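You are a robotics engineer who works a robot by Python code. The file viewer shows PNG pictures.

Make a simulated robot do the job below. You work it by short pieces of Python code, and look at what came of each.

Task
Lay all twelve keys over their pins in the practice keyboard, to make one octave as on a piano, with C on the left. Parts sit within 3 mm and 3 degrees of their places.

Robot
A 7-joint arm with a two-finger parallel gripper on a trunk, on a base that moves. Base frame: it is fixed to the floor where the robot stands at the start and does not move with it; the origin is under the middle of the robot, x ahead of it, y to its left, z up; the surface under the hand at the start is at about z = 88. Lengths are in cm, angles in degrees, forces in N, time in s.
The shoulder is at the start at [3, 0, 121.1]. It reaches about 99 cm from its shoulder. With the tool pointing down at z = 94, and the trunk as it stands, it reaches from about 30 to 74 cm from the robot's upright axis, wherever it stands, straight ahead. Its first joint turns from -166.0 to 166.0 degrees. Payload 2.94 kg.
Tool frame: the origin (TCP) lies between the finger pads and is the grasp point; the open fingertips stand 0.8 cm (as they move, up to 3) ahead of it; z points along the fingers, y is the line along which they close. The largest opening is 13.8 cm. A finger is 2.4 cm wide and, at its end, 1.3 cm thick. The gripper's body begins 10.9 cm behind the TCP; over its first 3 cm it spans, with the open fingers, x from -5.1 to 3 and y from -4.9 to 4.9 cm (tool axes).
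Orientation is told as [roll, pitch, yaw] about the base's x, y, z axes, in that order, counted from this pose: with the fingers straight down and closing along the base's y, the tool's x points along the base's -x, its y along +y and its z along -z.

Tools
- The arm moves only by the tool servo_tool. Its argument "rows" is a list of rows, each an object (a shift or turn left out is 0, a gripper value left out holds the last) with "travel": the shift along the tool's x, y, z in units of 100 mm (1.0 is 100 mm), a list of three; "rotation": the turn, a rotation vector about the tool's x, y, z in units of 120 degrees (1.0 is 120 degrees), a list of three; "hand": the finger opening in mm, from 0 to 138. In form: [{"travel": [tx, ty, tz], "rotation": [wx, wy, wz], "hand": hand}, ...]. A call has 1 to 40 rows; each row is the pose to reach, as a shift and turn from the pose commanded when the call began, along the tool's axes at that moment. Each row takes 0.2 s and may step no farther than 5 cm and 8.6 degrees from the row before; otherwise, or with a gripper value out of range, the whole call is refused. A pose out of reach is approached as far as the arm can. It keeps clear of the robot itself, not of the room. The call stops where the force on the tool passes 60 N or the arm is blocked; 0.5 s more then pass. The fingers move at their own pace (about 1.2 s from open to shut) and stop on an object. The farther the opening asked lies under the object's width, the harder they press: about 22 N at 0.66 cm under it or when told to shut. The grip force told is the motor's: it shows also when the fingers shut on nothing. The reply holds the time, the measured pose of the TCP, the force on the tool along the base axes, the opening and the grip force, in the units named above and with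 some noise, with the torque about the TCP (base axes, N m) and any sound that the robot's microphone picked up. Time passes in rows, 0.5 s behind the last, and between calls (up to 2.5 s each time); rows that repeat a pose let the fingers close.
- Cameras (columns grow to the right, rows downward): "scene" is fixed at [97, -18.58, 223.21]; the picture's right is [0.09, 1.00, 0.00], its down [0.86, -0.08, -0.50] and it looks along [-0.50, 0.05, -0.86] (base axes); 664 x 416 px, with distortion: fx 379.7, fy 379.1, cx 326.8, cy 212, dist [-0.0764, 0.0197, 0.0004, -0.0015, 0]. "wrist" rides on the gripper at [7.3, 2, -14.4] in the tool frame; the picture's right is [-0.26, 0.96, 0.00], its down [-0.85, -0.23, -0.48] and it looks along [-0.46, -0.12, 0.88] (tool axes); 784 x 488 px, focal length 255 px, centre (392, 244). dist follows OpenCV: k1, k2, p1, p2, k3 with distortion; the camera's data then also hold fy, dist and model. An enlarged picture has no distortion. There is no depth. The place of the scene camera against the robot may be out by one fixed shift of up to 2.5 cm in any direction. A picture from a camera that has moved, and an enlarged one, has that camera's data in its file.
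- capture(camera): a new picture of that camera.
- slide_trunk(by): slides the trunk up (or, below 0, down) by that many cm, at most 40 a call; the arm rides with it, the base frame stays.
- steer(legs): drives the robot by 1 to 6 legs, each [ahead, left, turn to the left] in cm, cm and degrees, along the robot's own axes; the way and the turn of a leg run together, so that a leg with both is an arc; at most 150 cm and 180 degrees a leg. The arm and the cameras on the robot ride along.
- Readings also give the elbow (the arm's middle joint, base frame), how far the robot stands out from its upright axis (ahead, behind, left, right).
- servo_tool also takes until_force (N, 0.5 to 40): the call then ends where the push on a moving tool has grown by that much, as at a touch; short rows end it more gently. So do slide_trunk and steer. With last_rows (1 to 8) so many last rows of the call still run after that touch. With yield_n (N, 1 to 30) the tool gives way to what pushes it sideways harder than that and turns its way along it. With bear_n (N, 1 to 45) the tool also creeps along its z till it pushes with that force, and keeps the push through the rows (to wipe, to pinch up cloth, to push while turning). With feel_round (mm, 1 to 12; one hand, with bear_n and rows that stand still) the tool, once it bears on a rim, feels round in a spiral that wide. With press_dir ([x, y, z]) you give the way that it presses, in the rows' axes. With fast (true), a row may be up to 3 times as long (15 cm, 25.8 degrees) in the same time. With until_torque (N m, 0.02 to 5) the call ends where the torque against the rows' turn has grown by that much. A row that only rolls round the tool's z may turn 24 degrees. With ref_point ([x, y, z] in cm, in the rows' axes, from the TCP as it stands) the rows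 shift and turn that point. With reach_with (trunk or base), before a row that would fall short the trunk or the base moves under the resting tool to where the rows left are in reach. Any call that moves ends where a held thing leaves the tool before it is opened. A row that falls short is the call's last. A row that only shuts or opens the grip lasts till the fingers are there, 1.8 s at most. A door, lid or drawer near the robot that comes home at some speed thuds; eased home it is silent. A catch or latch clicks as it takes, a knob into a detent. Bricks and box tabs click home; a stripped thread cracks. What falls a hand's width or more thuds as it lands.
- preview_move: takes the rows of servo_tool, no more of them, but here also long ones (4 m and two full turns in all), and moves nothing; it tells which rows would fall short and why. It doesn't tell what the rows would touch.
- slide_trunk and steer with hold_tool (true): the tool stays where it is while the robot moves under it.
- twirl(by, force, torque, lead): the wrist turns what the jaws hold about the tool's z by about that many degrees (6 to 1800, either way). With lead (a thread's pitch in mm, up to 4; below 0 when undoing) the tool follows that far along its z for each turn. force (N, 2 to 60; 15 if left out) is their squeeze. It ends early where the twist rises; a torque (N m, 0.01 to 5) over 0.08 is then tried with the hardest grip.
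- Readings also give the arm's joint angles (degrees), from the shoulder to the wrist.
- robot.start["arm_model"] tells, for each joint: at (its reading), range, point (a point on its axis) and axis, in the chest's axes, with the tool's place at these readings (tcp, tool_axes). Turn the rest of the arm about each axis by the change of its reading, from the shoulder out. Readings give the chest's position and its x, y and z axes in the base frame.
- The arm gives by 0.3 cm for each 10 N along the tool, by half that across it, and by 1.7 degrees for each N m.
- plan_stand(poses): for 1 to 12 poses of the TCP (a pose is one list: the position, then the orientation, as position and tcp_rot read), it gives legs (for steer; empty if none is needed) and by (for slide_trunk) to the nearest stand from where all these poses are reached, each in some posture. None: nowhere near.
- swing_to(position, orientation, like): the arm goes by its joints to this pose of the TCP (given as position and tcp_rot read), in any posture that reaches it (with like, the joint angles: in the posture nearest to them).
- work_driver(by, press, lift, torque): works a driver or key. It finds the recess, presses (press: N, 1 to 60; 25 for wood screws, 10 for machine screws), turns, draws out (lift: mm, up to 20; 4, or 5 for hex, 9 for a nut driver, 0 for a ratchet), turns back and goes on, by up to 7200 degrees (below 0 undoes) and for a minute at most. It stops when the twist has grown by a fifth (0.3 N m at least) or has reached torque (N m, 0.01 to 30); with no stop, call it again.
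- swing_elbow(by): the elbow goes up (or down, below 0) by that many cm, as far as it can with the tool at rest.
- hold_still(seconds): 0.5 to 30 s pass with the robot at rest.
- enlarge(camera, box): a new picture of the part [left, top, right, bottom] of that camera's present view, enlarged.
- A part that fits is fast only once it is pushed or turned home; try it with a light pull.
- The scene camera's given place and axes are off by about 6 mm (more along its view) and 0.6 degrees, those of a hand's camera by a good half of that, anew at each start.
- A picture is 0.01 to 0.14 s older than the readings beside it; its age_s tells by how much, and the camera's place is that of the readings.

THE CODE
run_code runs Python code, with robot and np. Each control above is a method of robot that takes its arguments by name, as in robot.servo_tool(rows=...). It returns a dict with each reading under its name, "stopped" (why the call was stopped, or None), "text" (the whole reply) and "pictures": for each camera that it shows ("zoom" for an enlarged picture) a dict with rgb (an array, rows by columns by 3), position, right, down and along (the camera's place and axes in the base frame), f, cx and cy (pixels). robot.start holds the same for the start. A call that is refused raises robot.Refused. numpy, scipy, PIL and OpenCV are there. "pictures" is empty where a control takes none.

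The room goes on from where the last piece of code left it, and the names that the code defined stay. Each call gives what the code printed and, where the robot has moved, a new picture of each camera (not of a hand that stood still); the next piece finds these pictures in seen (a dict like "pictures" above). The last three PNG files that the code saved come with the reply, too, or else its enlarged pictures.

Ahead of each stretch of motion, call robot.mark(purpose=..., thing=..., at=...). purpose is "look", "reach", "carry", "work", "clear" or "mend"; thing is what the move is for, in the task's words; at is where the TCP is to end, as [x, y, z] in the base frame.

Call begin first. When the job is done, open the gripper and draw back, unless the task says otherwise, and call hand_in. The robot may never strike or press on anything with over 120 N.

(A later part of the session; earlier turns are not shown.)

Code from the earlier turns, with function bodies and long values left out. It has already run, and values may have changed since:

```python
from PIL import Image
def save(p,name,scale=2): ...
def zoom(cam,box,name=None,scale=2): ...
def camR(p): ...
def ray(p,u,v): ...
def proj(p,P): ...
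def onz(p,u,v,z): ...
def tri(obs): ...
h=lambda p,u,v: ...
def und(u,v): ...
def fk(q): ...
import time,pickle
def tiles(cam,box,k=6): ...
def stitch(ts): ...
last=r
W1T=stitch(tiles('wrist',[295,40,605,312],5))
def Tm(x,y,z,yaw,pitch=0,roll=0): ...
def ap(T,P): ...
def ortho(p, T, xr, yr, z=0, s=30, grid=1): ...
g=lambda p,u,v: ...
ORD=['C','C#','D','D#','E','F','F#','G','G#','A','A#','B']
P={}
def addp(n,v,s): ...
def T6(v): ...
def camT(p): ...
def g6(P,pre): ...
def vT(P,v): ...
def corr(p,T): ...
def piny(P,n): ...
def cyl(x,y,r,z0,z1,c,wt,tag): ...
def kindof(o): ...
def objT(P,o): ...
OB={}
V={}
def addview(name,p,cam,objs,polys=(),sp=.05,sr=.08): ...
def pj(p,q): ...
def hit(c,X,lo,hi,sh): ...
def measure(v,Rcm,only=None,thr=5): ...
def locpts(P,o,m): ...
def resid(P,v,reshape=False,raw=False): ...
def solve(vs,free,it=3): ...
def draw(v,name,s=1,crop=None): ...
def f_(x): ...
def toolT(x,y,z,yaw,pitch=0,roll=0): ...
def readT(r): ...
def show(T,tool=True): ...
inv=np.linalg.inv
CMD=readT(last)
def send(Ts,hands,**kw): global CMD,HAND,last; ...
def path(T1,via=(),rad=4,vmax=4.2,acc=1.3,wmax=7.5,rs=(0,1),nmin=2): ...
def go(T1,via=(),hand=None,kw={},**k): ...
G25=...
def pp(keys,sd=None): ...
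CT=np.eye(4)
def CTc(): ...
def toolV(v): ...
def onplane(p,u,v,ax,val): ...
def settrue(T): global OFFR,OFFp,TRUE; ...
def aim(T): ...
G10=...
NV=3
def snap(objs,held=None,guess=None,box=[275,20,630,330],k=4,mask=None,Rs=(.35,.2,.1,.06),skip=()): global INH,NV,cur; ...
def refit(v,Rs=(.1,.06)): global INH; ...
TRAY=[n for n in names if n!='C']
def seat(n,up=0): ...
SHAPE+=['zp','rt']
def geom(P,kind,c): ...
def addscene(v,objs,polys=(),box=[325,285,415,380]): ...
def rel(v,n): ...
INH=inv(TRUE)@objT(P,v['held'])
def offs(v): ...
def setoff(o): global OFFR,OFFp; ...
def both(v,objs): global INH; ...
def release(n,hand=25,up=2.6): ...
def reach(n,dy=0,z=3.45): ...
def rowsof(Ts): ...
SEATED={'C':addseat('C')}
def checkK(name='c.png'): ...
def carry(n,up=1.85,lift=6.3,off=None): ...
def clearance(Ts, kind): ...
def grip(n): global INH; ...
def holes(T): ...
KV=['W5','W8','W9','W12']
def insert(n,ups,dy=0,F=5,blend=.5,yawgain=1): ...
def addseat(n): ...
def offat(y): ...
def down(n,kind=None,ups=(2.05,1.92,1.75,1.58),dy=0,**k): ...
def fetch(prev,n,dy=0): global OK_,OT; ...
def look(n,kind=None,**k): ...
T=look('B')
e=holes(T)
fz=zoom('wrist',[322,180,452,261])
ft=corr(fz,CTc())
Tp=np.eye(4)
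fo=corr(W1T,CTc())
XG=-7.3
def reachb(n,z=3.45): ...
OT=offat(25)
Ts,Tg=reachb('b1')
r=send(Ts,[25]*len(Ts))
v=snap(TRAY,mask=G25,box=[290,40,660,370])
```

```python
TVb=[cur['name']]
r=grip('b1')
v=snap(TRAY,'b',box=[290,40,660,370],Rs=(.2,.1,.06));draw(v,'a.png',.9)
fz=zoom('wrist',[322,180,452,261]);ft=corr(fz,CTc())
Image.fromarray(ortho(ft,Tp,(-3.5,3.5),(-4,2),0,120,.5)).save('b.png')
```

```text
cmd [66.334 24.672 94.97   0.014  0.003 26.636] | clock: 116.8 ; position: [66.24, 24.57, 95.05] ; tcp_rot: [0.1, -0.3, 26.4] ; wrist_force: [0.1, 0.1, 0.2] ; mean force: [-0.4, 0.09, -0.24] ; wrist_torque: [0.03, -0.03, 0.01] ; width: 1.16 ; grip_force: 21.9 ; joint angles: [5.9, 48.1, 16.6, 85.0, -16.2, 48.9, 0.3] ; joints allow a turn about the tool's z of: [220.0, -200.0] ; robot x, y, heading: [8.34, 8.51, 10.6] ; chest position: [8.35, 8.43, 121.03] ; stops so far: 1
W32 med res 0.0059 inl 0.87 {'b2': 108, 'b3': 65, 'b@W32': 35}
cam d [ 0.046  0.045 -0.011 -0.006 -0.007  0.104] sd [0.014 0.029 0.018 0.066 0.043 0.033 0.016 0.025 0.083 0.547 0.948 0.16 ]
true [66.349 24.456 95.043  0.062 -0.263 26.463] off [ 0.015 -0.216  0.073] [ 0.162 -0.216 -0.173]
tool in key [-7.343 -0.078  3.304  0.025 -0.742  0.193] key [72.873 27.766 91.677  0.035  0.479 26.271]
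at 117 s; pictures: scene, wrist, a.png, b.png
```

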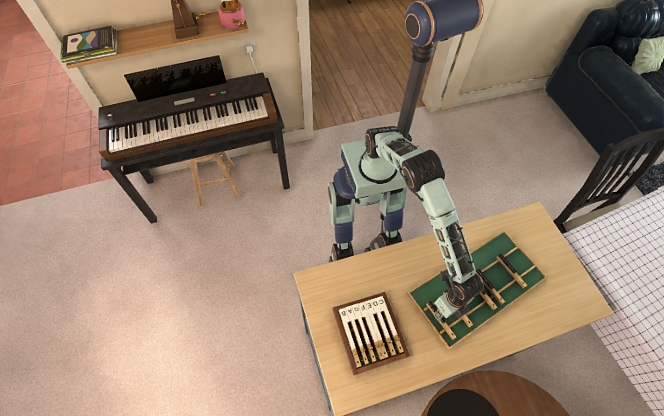

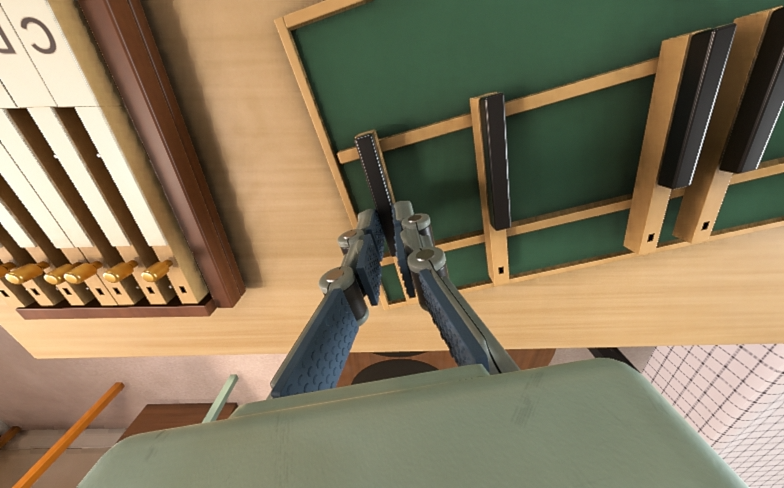

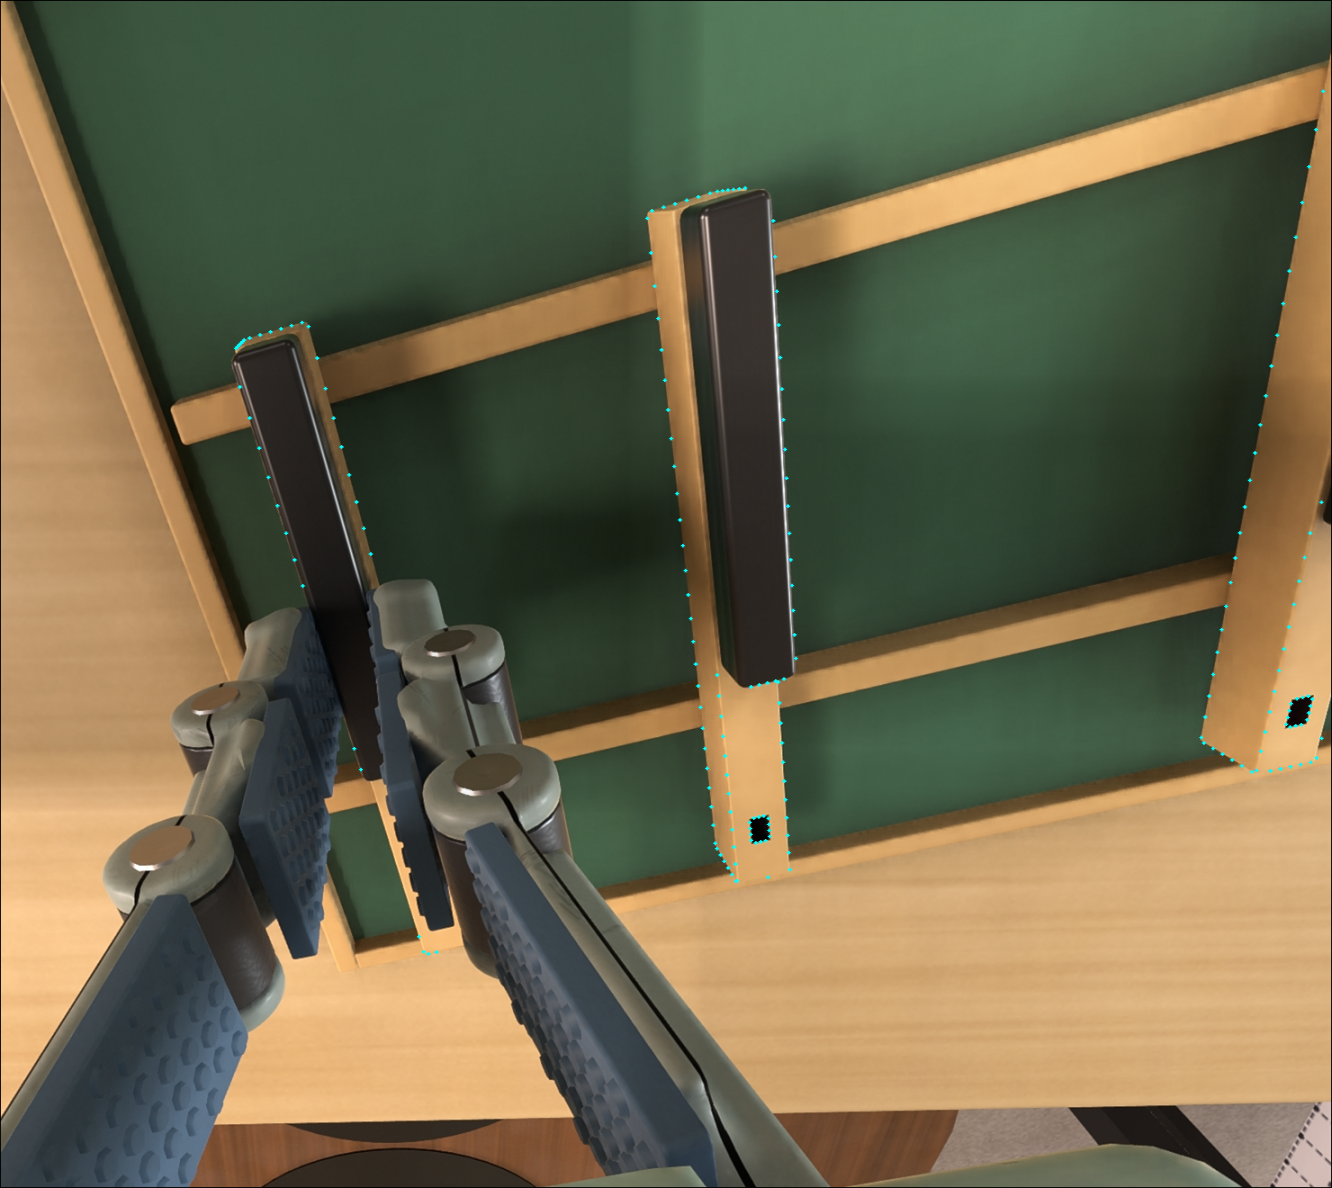

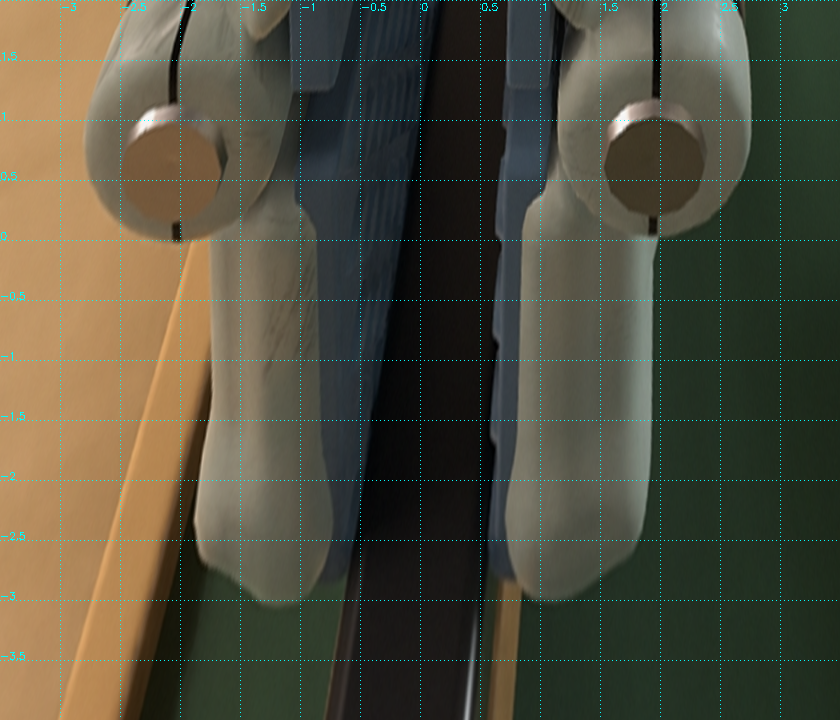

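```python
geom1=geom
addp('wc0',1.15,.02);addp('zc0',.03,.05);addp('xcf0',-13.22,.1);SHAPE+=['xcf0']
def geom(P,kind,c):
    E,B=geom1(P,kind,c)
    if kind=='b':
        E.append(((P['xcf0'],-.42,.05),(P['xcf0'],.42,.05),.8*(c[0]<P['xbf']-.5),'capfb'))
        B[1]=((P['xcf0'],-P['wc0']/2,0),(P['xc'],P['wc0']/2,P['hc']))
    return E,B
o=V['W32']['held'];OB[o]=objT(P,'b1')
for i,s in enumerate((.1,.2,.03,1,.15,.6)): addp(o+'.%d'%i,0,s)
# keep the world frame fixed: the frame's pose is not refitted
vs=[w_ for k,w_ in V.items() if k!='W32']
t0=time.time()
free=[k for k in P if '@seat' not in k and not k.startswith(('K.','W32.','b@W32','wm','W0K','W1K')) and k!='zt']+['zt']
old=dict(P)
for R in (.08,.05):
    for w_ in vs: measure(w_,R)
    sd=solve(vs,free,1)
print(time.time()-t0)
print(' '.join('%s=%.3f(%+.3f)'%(k,P[k],P[k]-old[k]) for k in SHAPE+['zt']+['sc%d'%i for i in range(6)]))
OB[o]=objT(P,'b1');v=refit(V['W32'],(.15,.08,.05));draw(v,'a.png',2,(150,280,550,1000))
```

```text
9.910968542098999
H=1.559(-0.002) th=0.160(-0.010) xb=1.485(-0.001) xi=-4.297(+0.007) xs=-13.463(+0.011) xf=-18.523(+0.013) w=1.353(+0.003) wn=1.130(+0.001) wh=2.256(-0.002) wb=1.253(-0.003) pit=2.343(-0.003) sa=0.367(+0.003) sb=0.218(+0.004) xk=-2.696(+0.001) rk=0.515(-0.001) zk=1.931(-0.003) xbf=-13.268(+0.009) xc=-4.510(+0.009) wc=1.139(-0.013) hc=1.149(-0.008) xp=-10.685(+0.002) rp=0.190(-0.001) g0=-1.487(-0.003) g1=1.286(-0.004) rw=0.493(+0.002) zr=-0.004(-0.004) zf=-1.100(+0.000) f0=-18.264(-0.006) f1=-16.494(+0.009) zff=-0.787(-0.004) yi=8.410(+0.006) yo=10.002(-0.022) zc=0.309(+0.010) x0=-20.271(-0.007) x1=3.282(-0.010) xw=2.015(-0.004) zw=1.397(+0.020) xsl=-18.900(+0.004) zs=-0.005(-0.013) zi=0.058(-0.008) wc0=1.150(+0.000) zc0=0.030(+0.000) xcf=-13.186(+0.005) zp=1.263(-0.009) rt=0.082(-0.001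) xcf0=-13.220(-0.000) zt=91.620(+0.000) sc0=0.121(+0.038) sc1=0.859(-0.043) sc2=-0.488(+0.059) sc3=0.305(-0.025) sc4=0.095(-0.019) sc5=-0.572(-0.004)
W32 med res 0.0072 inl 0.80 {'b2': 129, 'b3': 65, 'b@W32': 48}
cam d [ 0.027  0.036 -0.003 -0.008 -0.006  0.094] sd [0.013 0.029 0.017 0.066 0.041 0.034 0.012 0.021 0.028 0.43  0.147 0.117]
true [66.349 24.438 95.032  0.057 -0.263 26.472] off [ 0.015 -0.234  0.062] [ 0.158 -0.219 -0.164]
tool in key [-7.298 -0.033  3.414 -0.405 -0.241  0.129] key [72.863 27.732 91.621  0.462 -0.021 26.345]
at 117 s; pictures: a.png
```

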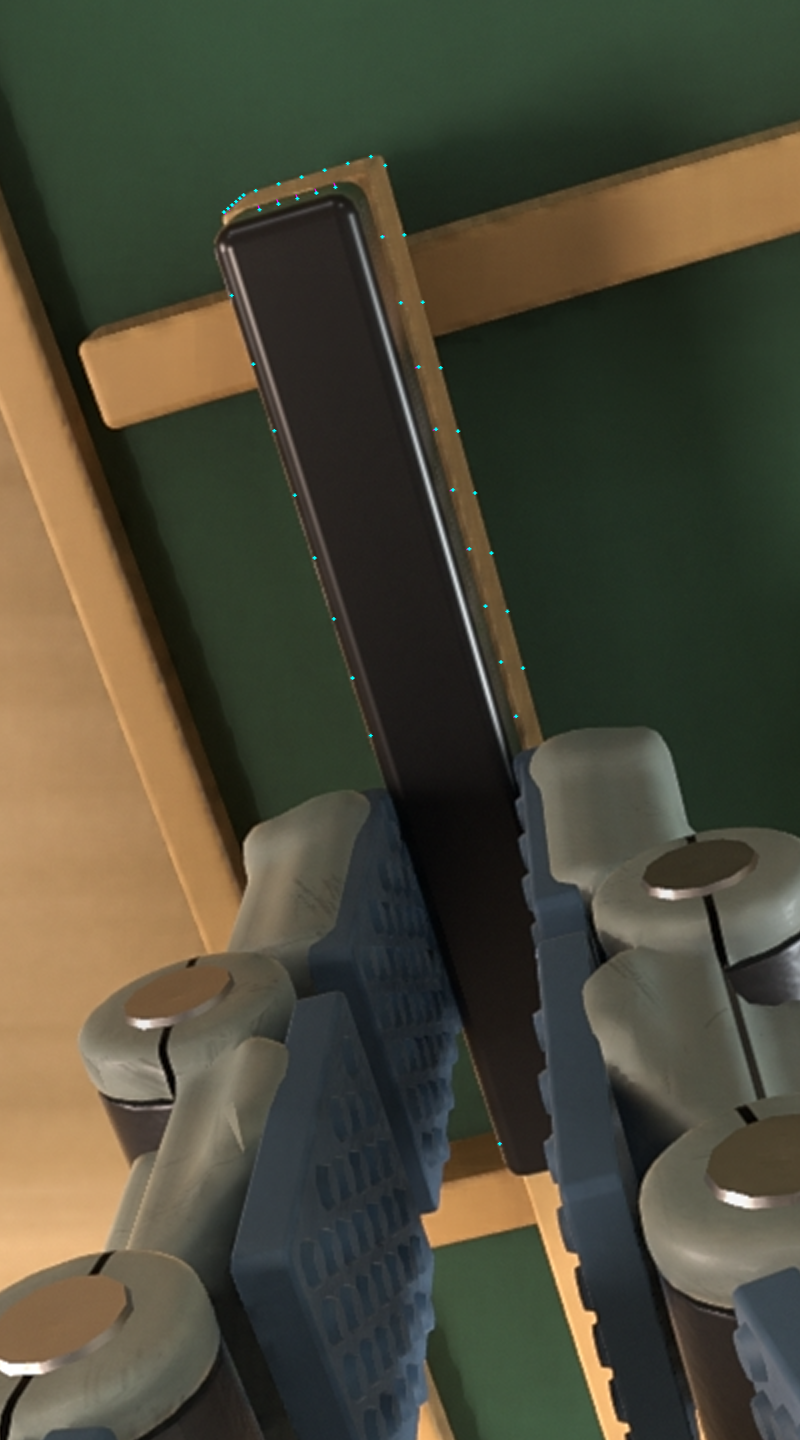

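```python
def snap(objs,held=None,guess=None,box=[275,20,630,330],k=4,mask=None,Rs=(.35,.2,.1,.06),skip=(),sig=(.08,.08,.03,.6,.15,.3)):
    global NV,INH,cur
    nm='W%d'%NV;NV+=1
    p=stitch(tiles('wrist',box,k))
    v=addview(nm,p,'wrist',list(objs)+([held+'@'+nm] if held else []),mask or G10,.1,.12);v['skip']=skip;cur=v;v['cmd']=CMD.copy();v['read']=readT(last)
    v['free']=[nm+'.d%d'%i for i in range(6)];v['held']=None
    if held:
        o=held+'@'+nm;v['held']=o
        for i in range(6): addp(o+'.%d'%i,0,sig[i])
        if len(objs):
            for R in Rs[:-1]:
                OB[o]=toolV(v)@INH;measure(v,R,only=objs);solve([v],v['free'],2)
        OB[o]=toolV(v)@INH;v['free']+=[o+'.%d'%i for i in range(6)];Rs=(.1,.07,.05)
    return refit(v,Rs)
def boxof(X,mg=6):
    T=readT(last)@CT;uv=pj(dict(f=254.8,cx=392,cy=244),ap(inv(T),X))
    return [max(0,uv[:,0].min()-mg),max(0,uv[:,1].min()-mg),min(784,uv[:,0].max()+mg),min(380,uv[:,1].max()+mg)]
def lookb(n):
    global INH
    X=ap(objT(P,'K'),[[x,y,z] for x in (-20.3,3.3) for y in (-10,10) for z in (0,1.4)])
    INH=INH0.copy()
    return look(n,'b',box=boxof(X))
INH0=INH.copy()
OK_=np.r_[-.13,-.22,.08,0,-.12,-.1]
Ts=carry('C#',up=4.15,lift=6.8);cl=clearance(Ts,'b');print(cl);assert cl[:-3].min()>.7
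r=send(Ts,[0]*len(Ts));T=lookb('C#')
```

```text
[6.362 6.362 6.377 7.076 9.528 8.329 5.663 2.987 2.142 1.529 1.091 0.794 0.597 0.5  ]
cmd [69.041  6.107 99.829 -0.379 -0.124 12.444] | clock: 119.9 ; position: [69.03, 6.01, 99.9] ; tcp_rot: [-0.5, 0.0, 12.2] ; wrist_force: [0.8, 0.3, -1.2] ; wrist_torque: [0.0, -0.01, 0.0] ; width: 1.16 ; grip_force: 22.4 ; joint angles: [22.7, 44.3, 14.2, 82.5, -12.7, 54.5, -6.7] ; joints allow a turn about the tool's z of: [220.0, -190.0] ; robot x, y, heading: [8.34, 8.51, 10.6] ; chest position: [8.35, 8.43, 121.07] ; stops so far: 1
W33 med res 0.0079 inl 0.94 {'K': 187, 'b@W33': 48}
cam d [ 0.006 -0.068  0.083  0.072 -0.063 -0.049] sd [0.028 0.03  0.015 0.058 0.057 0.044 0.013 0.024 0.029 0.375 0.147 0.122]
true [68.971  5.838 99.828 -0.601 -0.085 12.398] off [-0.07  -0.269 -0.002] [-0.225 -0.009 -0.046]
tool in key [-7.309 -0.029  3.404 -0.569 -0.281  0.222] key [76.098  7.403 96.399 -0.032  0.196 12.176]
scene res 0.0105 [0.008 0.01  0.026 0.356 0.144 0.083]
true [68.971  5.835 99.831 -0.587 -0.089 12.395] off [-0.07  -0.272  0.002] [-0.21 -0.01 -0.05]
tool in key [-7.311 -0.026  3.413 -0.559 -0.277  0.244]
key in seat [ 0.049 -0.081  4.049 -0.028  0.187 -0.065] rear hole [ 0.044 -0.082  4.049] bal hole [ 0.044 -0.07   4.084] front [ 0.044 -0.061  4.11 ]
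at 120 s; pictures: scene, wrist, a.png, b.png
```

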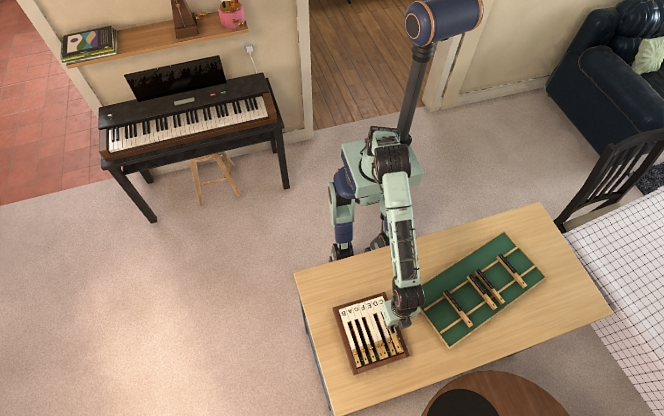

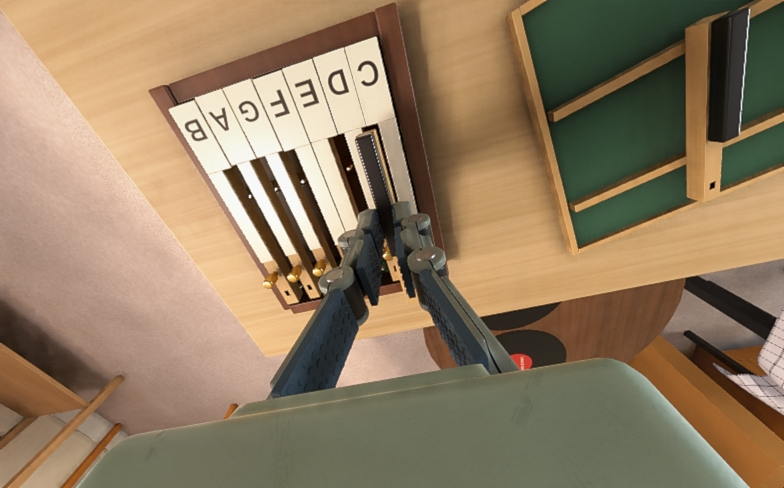

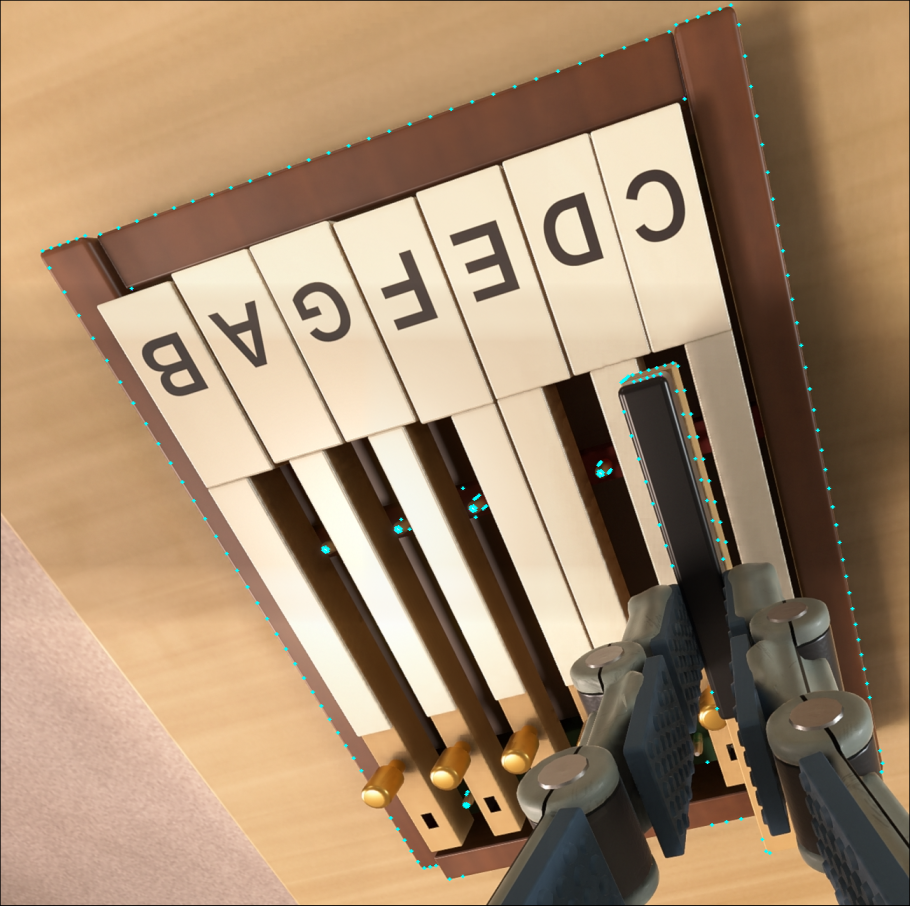

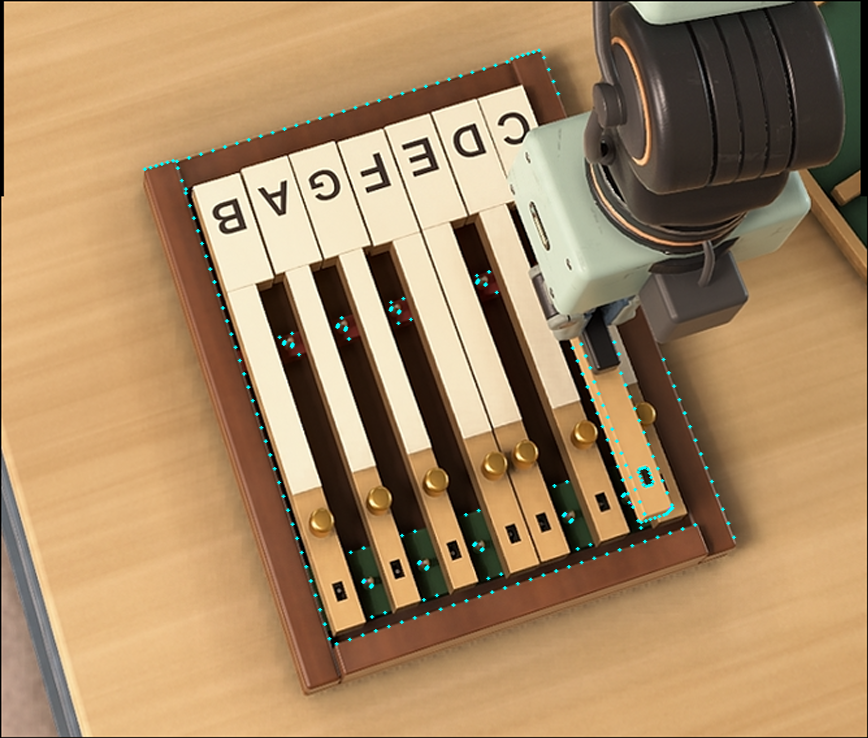

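```python
KB=[cur['name']]
def insert(n,ups,dy=0,F=5,blend=0,yawgain=.6,dx=.04):
    om=np.mean([offs(V[k]) for k in KB[-5:]],0);oc=offs(cur)
    E=inv(seat(n))@TRUE@INH;e=show(E,False)[3:]
    keep=[e[0] if abs(e[0])<.9 else 0,e[1] if abs(e[1])<.5 else 0,e[2] if abs(e[2])<.2 else e[2]*(1-yawgain)]
    R=Tm(0,0,0,keep[2],keep[1],keep[0]);c=np.array([-6,0,-P['H']]);R[:3,3]=c-R[:3,:3]@c
    setoff(np.r_[oc[:3]*(1-blend)+om[:3]*blend,oc[3:]])
    Ts=[aim(seat(n,u)@Tm(dx,dy,0,0)@R@inv(INH)) for u in ups]
    return send(Ts,[None]*len(Ts),until_force=F)
def gaps(n):
    i=ORD.index(n);Tk=objT(P,cur['held']);out=[]
    for nb,s in ((ORD[i-1],1),(ORD[i+1],-1)):
        Tn=inv(objT(P,SEATED[nb]))@Tk;w=(1.11 if nb in 'GA' else 1.335)/2
        X=ap(Tn,[[x,s*.625,-P['H']] for x in (P['xbf'],P['xb'])])
        out.append([*(-s*X[:,1]-w),X[0,0]-P['xs']])
    out=np.array(out);print('gaps left(front,rear,end)',out[0],'right',out[1]);return out
gaps('C#')
r=insert('C#',(3.8,3.4,2.95,2.55,2.25,2.07,2.0));T=lookb('C#');KB.append(cur['name']);gaps('C#')
```

```text
gaps left(front,rear,end) [0.17  0.145 0.238] right [-0.004 -0.02   0.247]
cmd [69.021  6.179 97.76  -0.379 -0.124 12.444] | clock: 121.8 ; position: [69.02, 6.04, 97.92] ; tcp_rot: [-0.5, -0.1, 12.2] ; wrist_force: [-0.1, 1.1, 0.4] ; wrist_torque: [-0.01, 0.03, 0.01] ; width: 1.16 ; grip_force: 21.9 ; joint angles: [22.2, 46.0, 13.7, 83.0, -13.1, 52.3, -6.3] ; joints allow a turn about the tool's z of: [220.0, -190.0] ; robot x, y, heading: [8.34, 8.51, 10.6] ; chest position: [8.34, 8.42, 121.07] ; stops so far: 1
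W34 med res 0.0073 inl 0.96 {'K': 167, 'b@W34': 48}
cam d [-0.119 -0.128 -0.047  0.126 -0.11  -0.035] sd [0.025 0.026 0.014 0.053 0.056 0.042 0.011 0.02  0.029 0.381 0.147 0.101]
true [68.969  5.963 97.818 -0.62  -0.118 12.377] off [-0.052 -0.216  0.058] [-0.236 -0.046 -0.067]
tool in key [-7.302 -0.032  3.404 -0.501 -0.283  0.262] key [76.094  7.518 94.393 -0.12   0.164 12.115]
scene res 0.0097 [0.008 0.009 0.025 0.36  0.144 0.074]
true [68.971  5.962 97.819 -0.612 -0.115 12.373] off [-0.05  -0.217  0.059] [-0.23  -0.041 -0.072]
tool in key [-7.309 -0.026  3.411 -0.544 -0.277  0.255]
key in seat [ 0.076  0.037  2.043 -0.07   0.162 -0.098] rear hole [0.071 0.036 2.043] bal hole [0.072 0.054 2.073] front [0.072 0.067 2.095]
gaps left(front,rear,end) [0.045 0.029 0.265] right [0.12  0.096 0.274]
at 122 s; pictures: scene, wrist, a.png, b.png
```

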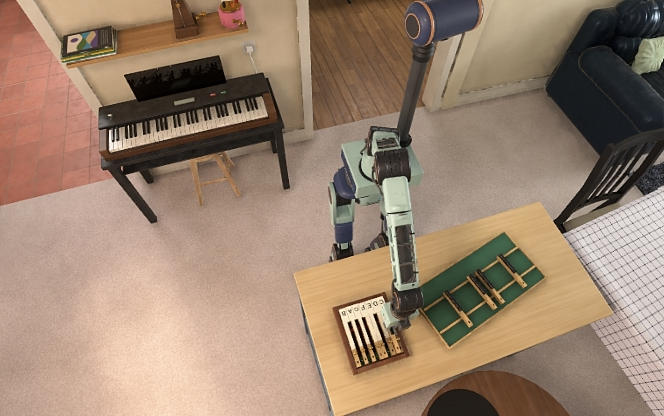

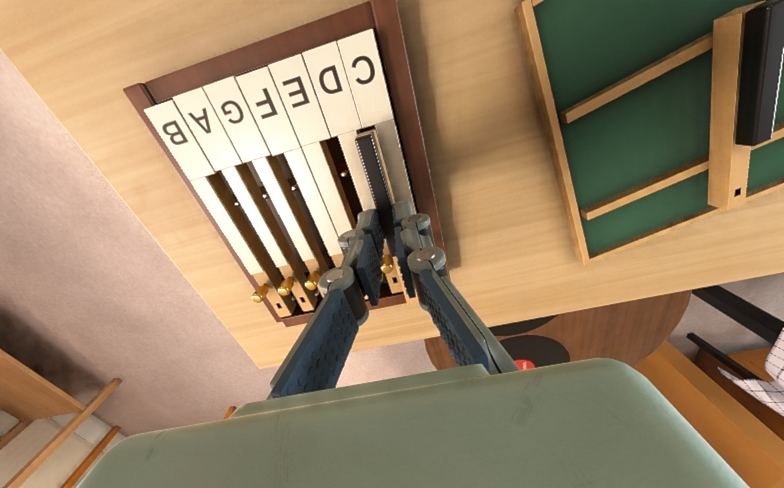

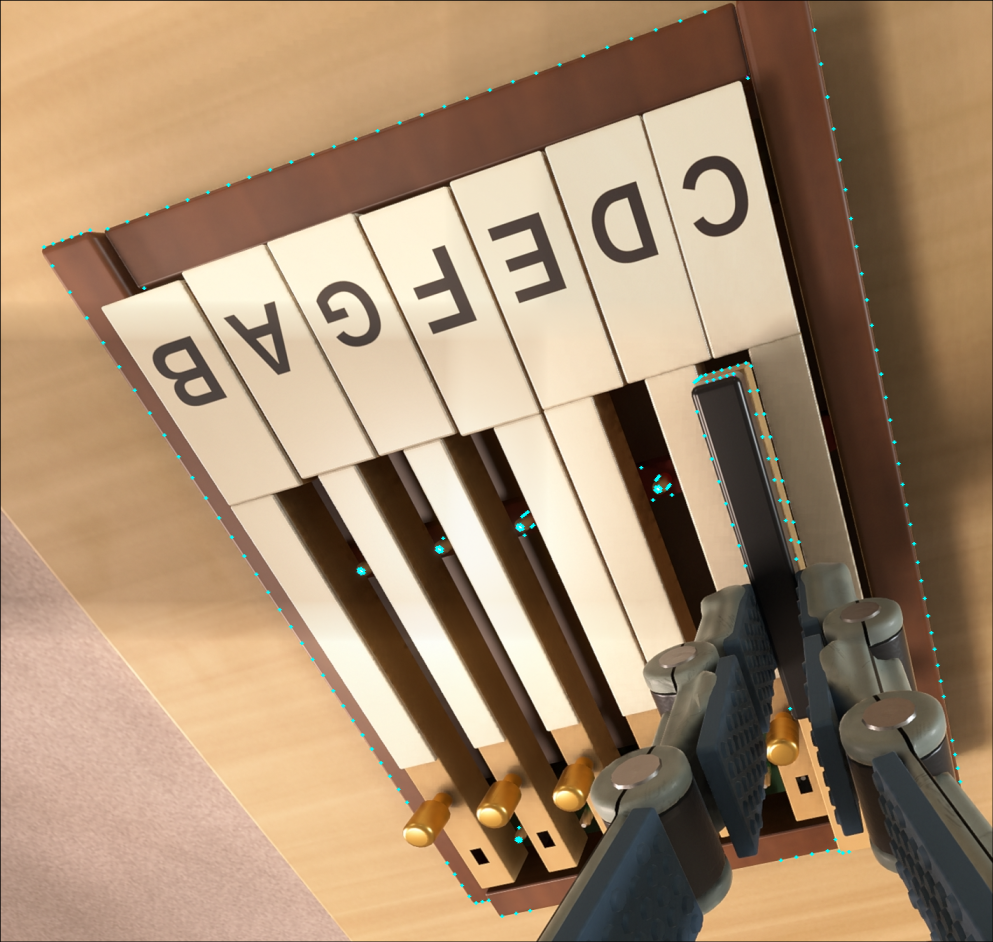

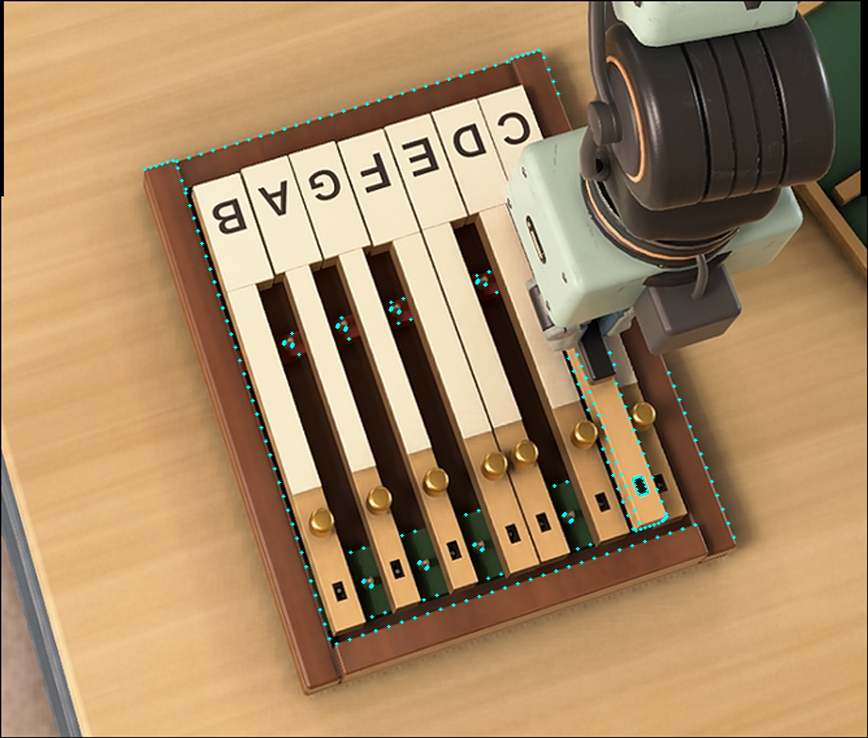

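```python
UPS=(1.9,1.72,1.5,1.27,1.0,.7,.42,.2,.06)
r=insert('C#',UPS,dy=.005,dx=.02);T=lookb('C#');gaps('C#')
```

```text
cmd [68.979  6.129 95.76  -0.379 -0.124 12.444] | clock: 123.9 ; position: [69.01, 6.02, 95.83] ; tcp_rot: [-0.6, 0.0, 12.2] ; wrist_force: [-0.9, -0.9, -0.3] ; wrist_torque: [-0.01, 0.05, 0.01] ; width: 1.16 ; grip_force: 22.1 ; joint angles: [21.9, 47.8, 13.2, 83.1, -13.4, 50.4, -6.1] ; joints allow a turn about the tool's z of: [220.0, -190.0] ; robot x, y, heading: [8.34, 8.51, 10.6] ; chest position: [8.33, 8.43, 121.07] ; stops so far: 1
W35 med res 0.0055 inl 0.96 {'K': 161, 'b@W35': 38}
cam d [-0.103 -0.027 -0.129  0.056 -0.047 -0.066] sd [0.02  0.024 0.011 0.05  0.049 0.038 0.012 0.018 0.023 0.509 0.146 0.104]
true [69.008  5.948 95.903 -0.598 -0.079 12.364] off [ 0.028 -0.18   0.143] [-0.224 -0.003 -0.081]
tool in key [-7.319 -0.025  3.416 -0.335 -0.285  0.197] key [76.149  7.497 92.46  -0.264  0.205 12.165]
scene res 0.0099 [0.008 0.01  0.021 0.505 0.145 0.084]
true [69.006  5.949 95.902 -0.605 -0.082 12.369] off [ 0.027 -0.179  0.142] [-0.23  -0.007 -0.076]
tool in key [-7.314 -0.026  3.41  -0.383 -0.282  0.183]
key in seat [ 0.11   0.016  0.122 -0.223  0.199 -0.031] rear hole [0.104 0.01  0.122] bal hole [0.104 0.016 0.159] front [0.104 0.02  0.186]
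gaps left(front,rear,end) [0.086 0.053 0.296] right [0.08  0.073 0.306]
at 124 s; pictures: scene, wrist, a.png, b.png
```

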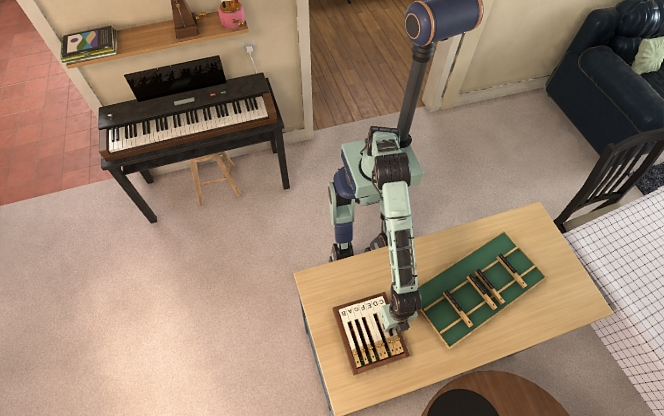

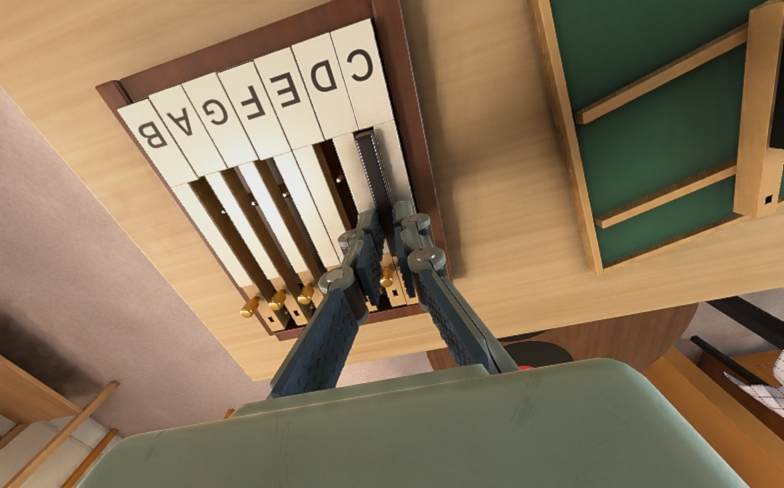

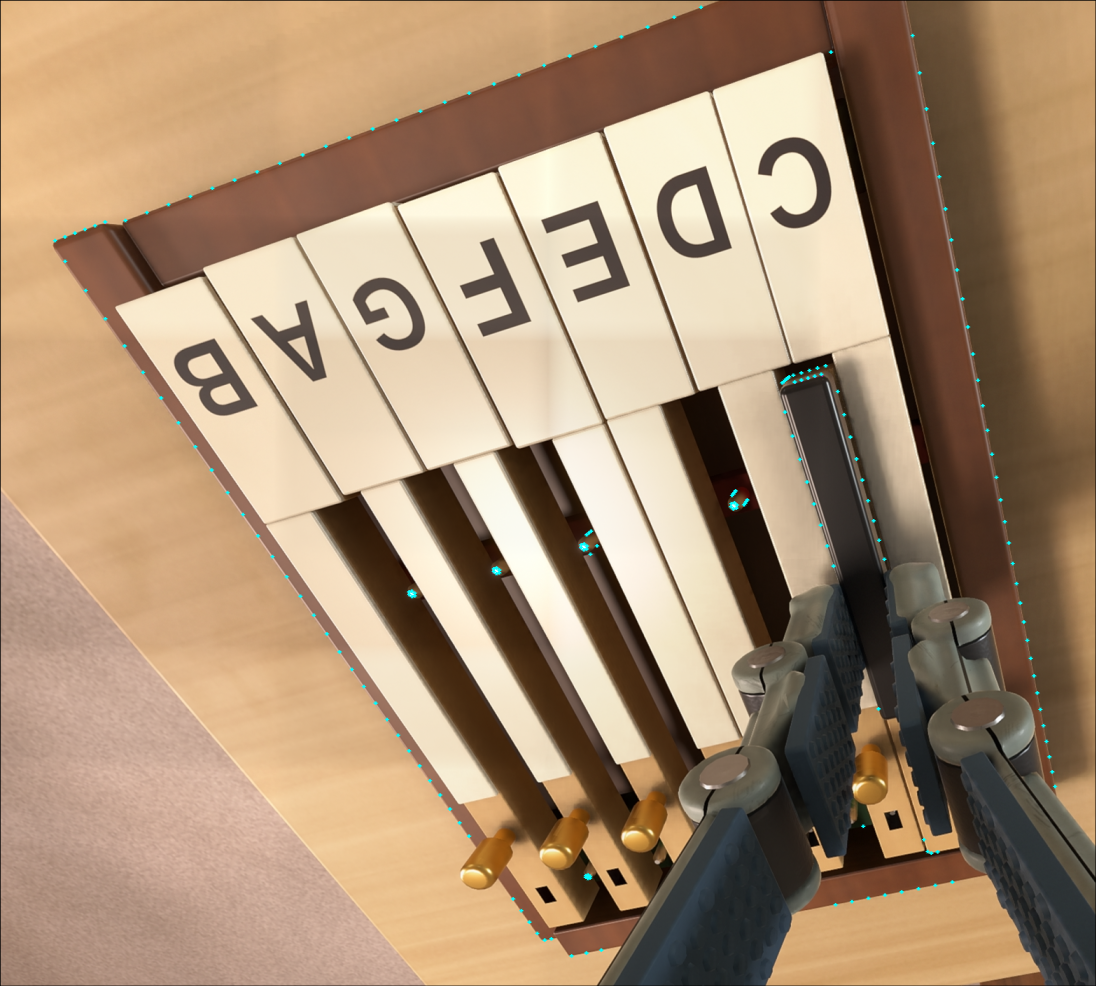

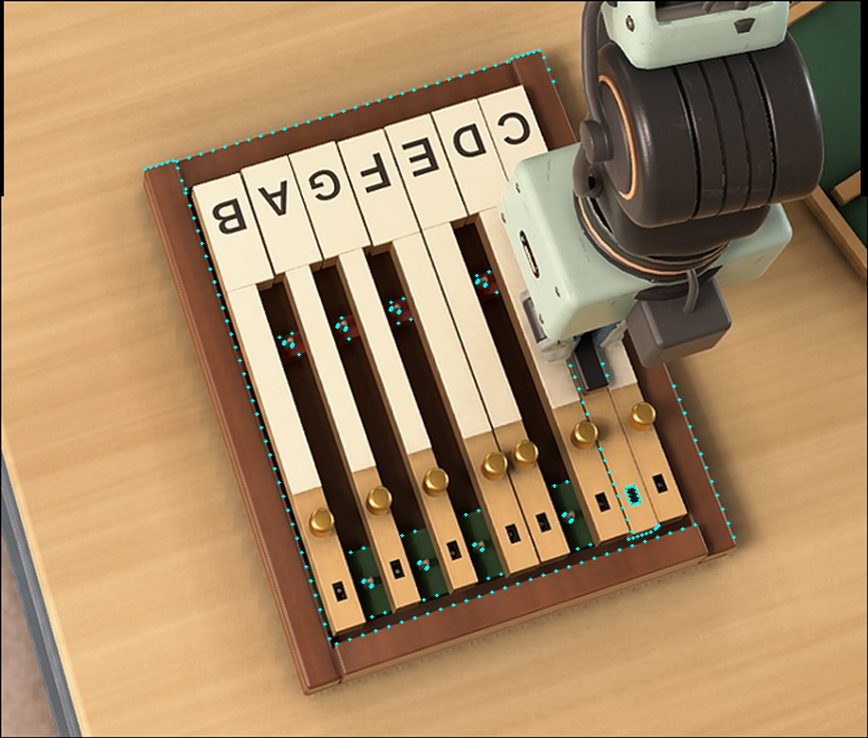

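```python
T1=CMD.copy();T1[2,3]+=2.4
robot.mark(purpose='clear',thing='C# key',at=T1[:3,3].tolist())
r=send([CMD.copy()],[15.0])
fz=zoom('wrist',[322,180,452,261]);Image.fromarray(ortho(corr(fz,CTc()),Tp,(-3.5,3.5),(-4,2),0,120,.5)).save('b.png')
r=go(T1,hand=15.0,acc=.5);SEATED['C#']=addseat('C#')
```

```text
cmd [68.979  6.129 95.76  -0.379 -0.124 12.444] | clock: 124.5 ; position: [69.02, 6.03, 95.82] ; tcp_rot: [-0.6, 0.0, 12.2] ; wrist_force: [0.2, -0.3, 0.1] ; mean force: [-0.48, -0.07, -0.15] ; wrist_torque: [-0.03, 0.01, -0.01] ; width: 1.46 ; grip_force: 0.0 ; joint angles: [21.9, 47.9, 13.2, 83.0, -13.4, 50.4, -6.1] ; joints allow a turn about the tool's z of: [220.0, -190.0] ; robot x, y, heading: [8.35, 8.51, 10.6] ; chest position: [8.34, 8.43, 121.07] ; stops so far: 1
cmd [68.979  6.129 98.16  -0.379 -0.124 12.444] | clock: 125.8 ; position: [69.13, 6.33, 98.19] ; tcp_rot: [-0.6, 0.0, 12.2] ; wrist_force: [-0.4, -0.5, -0.6] ; wrist_torque: [0.0, 0.03, 0.01] ; width: 1.46 ; grip_force: 0.1 ; joint angles: [22.0, 45.8, 13.6, 82.8, -12.9, 52.8, -6.3] ; joints allow a turn about the tool's z of: [220.0, -190.0] ; robot x, y, heading: [8.35, 8.51, 10.6] ; chest position: [8.34, 8.43, 121.07] ; stops so far: 1
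at 126 s; pictures: scene, wrist, b.png
```

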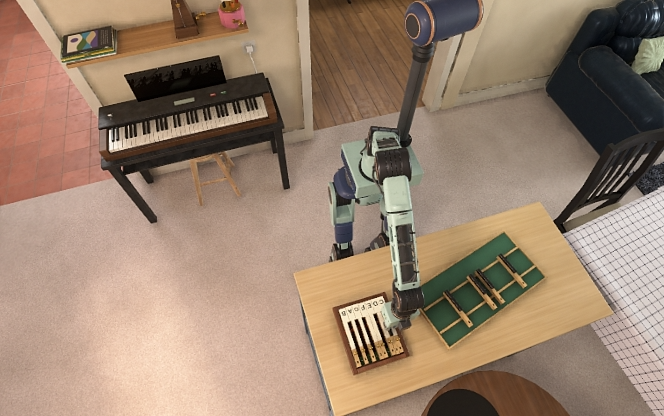

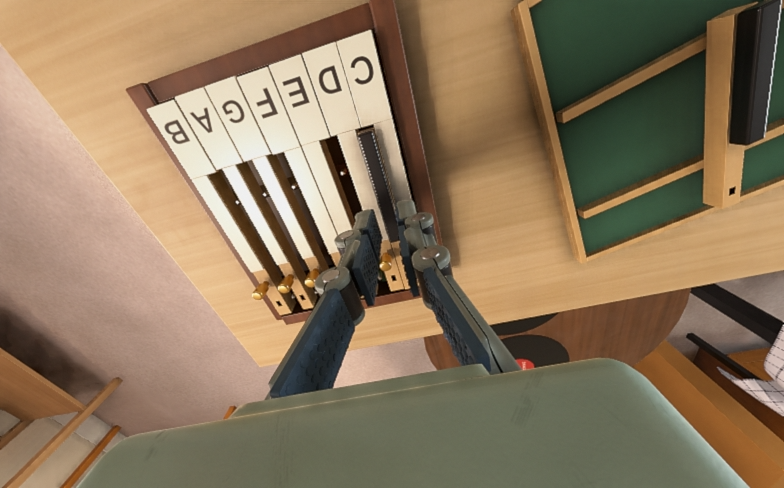

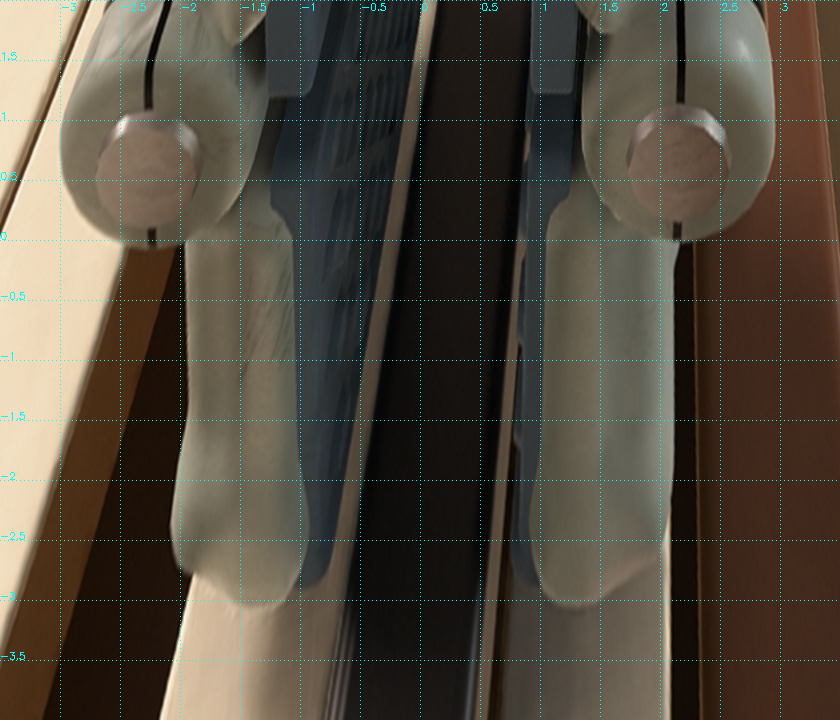

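```python
def fetchb(b,n):
    global OT,OK_,INH0,INH
    y=(objT(P,b)@[XG,0,0,1])[1];y0=V[TVb[-1]]['cmd'][1,3]
    OT=np.mean([offs(V[k])+offat(y)-offat(V[k]['cmd'][1,3]) for k in TVb],0)
    Ts,Tg=reachb(b);pv=robot.preview_move(rows=rowsof(Ts))['text'];assert pv.startswith('every row'),pv
    r=send(Ts,[25]*len(Ts));assert not r['stopped']
    v=snap(TRAY,mask=G25,box=[320,40,690,330]);TVb.append(v['name']);G=show(inv(objT(P,b))@TRUE);print('tool in key',G);checkK()
    assert abs(G[0]-XG)<.5 and abs(G[1])<.45 and abs(G[2]-3.45)<.17
    r=grip(b);assert 1.0<r['width']<1.3
    INH=inv(toolT(G[0],-.02,G[2],.15,G[4],-.2))
    v=snap([],'b',box=[300,115,490,235],sig=(.1,.1,.03,.8,.15,.5));INH0=INH.copy()
    OK_=np.mean([offs(V[k]) for k in KB[-4:]],0)
    Ts=carry(n,up=4.15,lift=6.8);cl=clearance(Ts,'b');print(cl);assert cl[:-3].min()>.7
    pv=robot.preview_move(rows=rowsof(Ts))['text'];assert pv.startswith('every row'),pv
    r=send(Ts,[0]*len(Ts));T=lookb(n);KB.append(cur['name']);gaps(n)
fetchb('b2','D#')
```

```text
cmd [62.665 31.701 95.004 -0.057  0.251 26.693] | clock: 129.0 ; position: [62.88, 31.62, 95.15] ; tcp_rot: [-0.1, 0.2, 26.4] ; wrist_force: [0.4, 0.9, 0.7] ; wrist_torque: [-0.05, -0.03, 0.01] ; width: 2.48 ; grip_force: 0.0 ; joint angles: [-1.6, 47.3, 17.2, 86.8, -16.9, 48.7, 8.9] ; joints allow a turn about the tool's z of: [210.0, -210.0] ; robot x, y, heading: [8.34, 8.51, 10.6] ; chest position: [8.34, 8.43, 121.03] ; stops so far: 1
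W36 med res 0.0075 inl 0.92 {'b2': 99, 'b3': 129, 'b4': 129}
cam d [-0.059 -0.066  0.049  0.11  -0.018  0.047] sd [0.016 0.022 0.011 0.054 0.043 0.024]
true [62.912 31.506 95.097 -0.092  0.249 26.519] off [ 0.247 -0.195  0.093] [-0.031 -0.017 -0.174]
tool in key [-7.114 -0.045  3.477 -0.092  0.249 -0.021]
frame moved by [0.001 0.018 0.019]
C [-0.009 -0.071  0.09  -0.008 -0.013 -0.167]
D [-0.022  0.023  0.091  0.036 -0.015  0.055]
E [ 0.006  0.044  0.092 -0.051 -0.007  0.065]
F [0.056 0.002 0.092 0.031 0.007 0.077]
G [-0.05   0.007  0.092  0.01  -0.003  0.074]
A [-0.045 -0.05   0.091 -0.004 -0.006 -0.146]
B [ 0.078 -0.039  0.092 -0.012 -0.001 -0.01 ]
C# [-0.054 -0.006  0.091  0.01   0.     0.326]
cmd [62.665 31.701 95.004 -0.057  0.251 26.693] | clock: 129.8 ; position: [62.89, 31.62, 95.13] ; tcp_rot: [-0.1, 0.2, 26.4] ; wrist_force: [0.4, 0.2, 0.1] ; mean force: [-0.13, -0.09, -0.06] ; wrist_torque: [0.0, 0.02, 0.04] ; width: 1.15 ; grip_force: 21.9 ; joint angles: [-1.6, 47.3, 17.2, 86.8, -16.9, 48.7, 8.9] ; joints allow a turn about the tool's z of: [210.0, -210.0] ; robot x, y, heading: [8.34, 8.51, 10.6] ; chest position: [8.35, 8.43, 121.03] ; stops so far: 1
W37 med res 0.0079 inl 0.95 {'b@W37': 44}
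cam d [-0.006  0.004 -0.019 -0.021 -0.002  0.003] sd [0.077 0.078 0.093 0.114 0.114 0.118 0.073 0.077 0.03  0.431 0.145 0.275]
true [62.963 31.572 95.197 -0.136  0.126 26.558] off [ 0.298 -0.129  0.193] [-0.015 -0.148 -0.135]
tool in key [-7.123 -0.021  3.497 -0.322  0.203  0.122] key [69.33  34.774 91.71   0.186 -0.077 26.435]
[10.138 10.138 10.204 11.18  14.235 13.483 10.283  7.287  4.1    2.379  2.176  1.622  1.154  0.858  0.662  0.565]
cmd [69.735  3.433 99.961 -0.102  0.181 12.399] | clock: 133.3 ; position: [69.75, 3.44, 100.11] ; tcp_rot: [0.0, 0.1, 12.1] ; wrist_force: [0.1, 0.0, -0.4] ; wrist_torque: [-0.01, -0.01, 0.03] ; width: 1.15 ; grip_force: 22.1 ; joint angles: [24.9, 45.8, 13.9, 79.3, -12.0, 56.4, -10.0] ; joints allow a turn about the tool's z of: [220.0, -190.0] ; robot x, y, heading: [8.34, 8.51, 10.6] ; chest position: [8.42, 8.48, 121.06] ; stops so far: 1
W38 med res 0.0099 inl 0.92 {'K': 160, 'b@W38': 48}
cam d [-0.06   0.012 -0.137  0.043 -0.112 -0.13 ] sd [0.03  0.034 0.013 0.069 0.059 0.044 0.013 0.023 0.03  0.371 0.145 0.111]
true [69.751  3.32  99.983 -0.08   0.128 12.25 ] off [ 0.016 -0.113  0.022] [ 0.033 -0.047 -0.149]
tool in key [-7.129 -0.038  3.487 -0.367  0.136  0.08 ] key [76.709  4.877 96.496  0.288 -0.008 12.17 ]
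scene res 0.0108 [0.009 0.01  0.027 0.351 0.142 0.083]
true [69.748  3.316 99.983 -0.07   0.111 12.257] off [ 0.013 -0.117  0.022] [ 0.045 -0.061 -0.143]
tool in key [-7.124 -0.025  3.494 -0.356  0.153  0.267]
key in seat [ 0.102  0.102  4.149  0.285 -0.04  -0.226] rear hole [0.103 0.11  4.149] bal hole [0.103 0.152 4.142] front [0.103 0.183 4.136]
gaps left(front,rear,end) [-0.028  0.05   0.319] right [0.231 0.151 0.286]
at 133 s; pictures: scene, wrist, c.png, a.png, b.png
```

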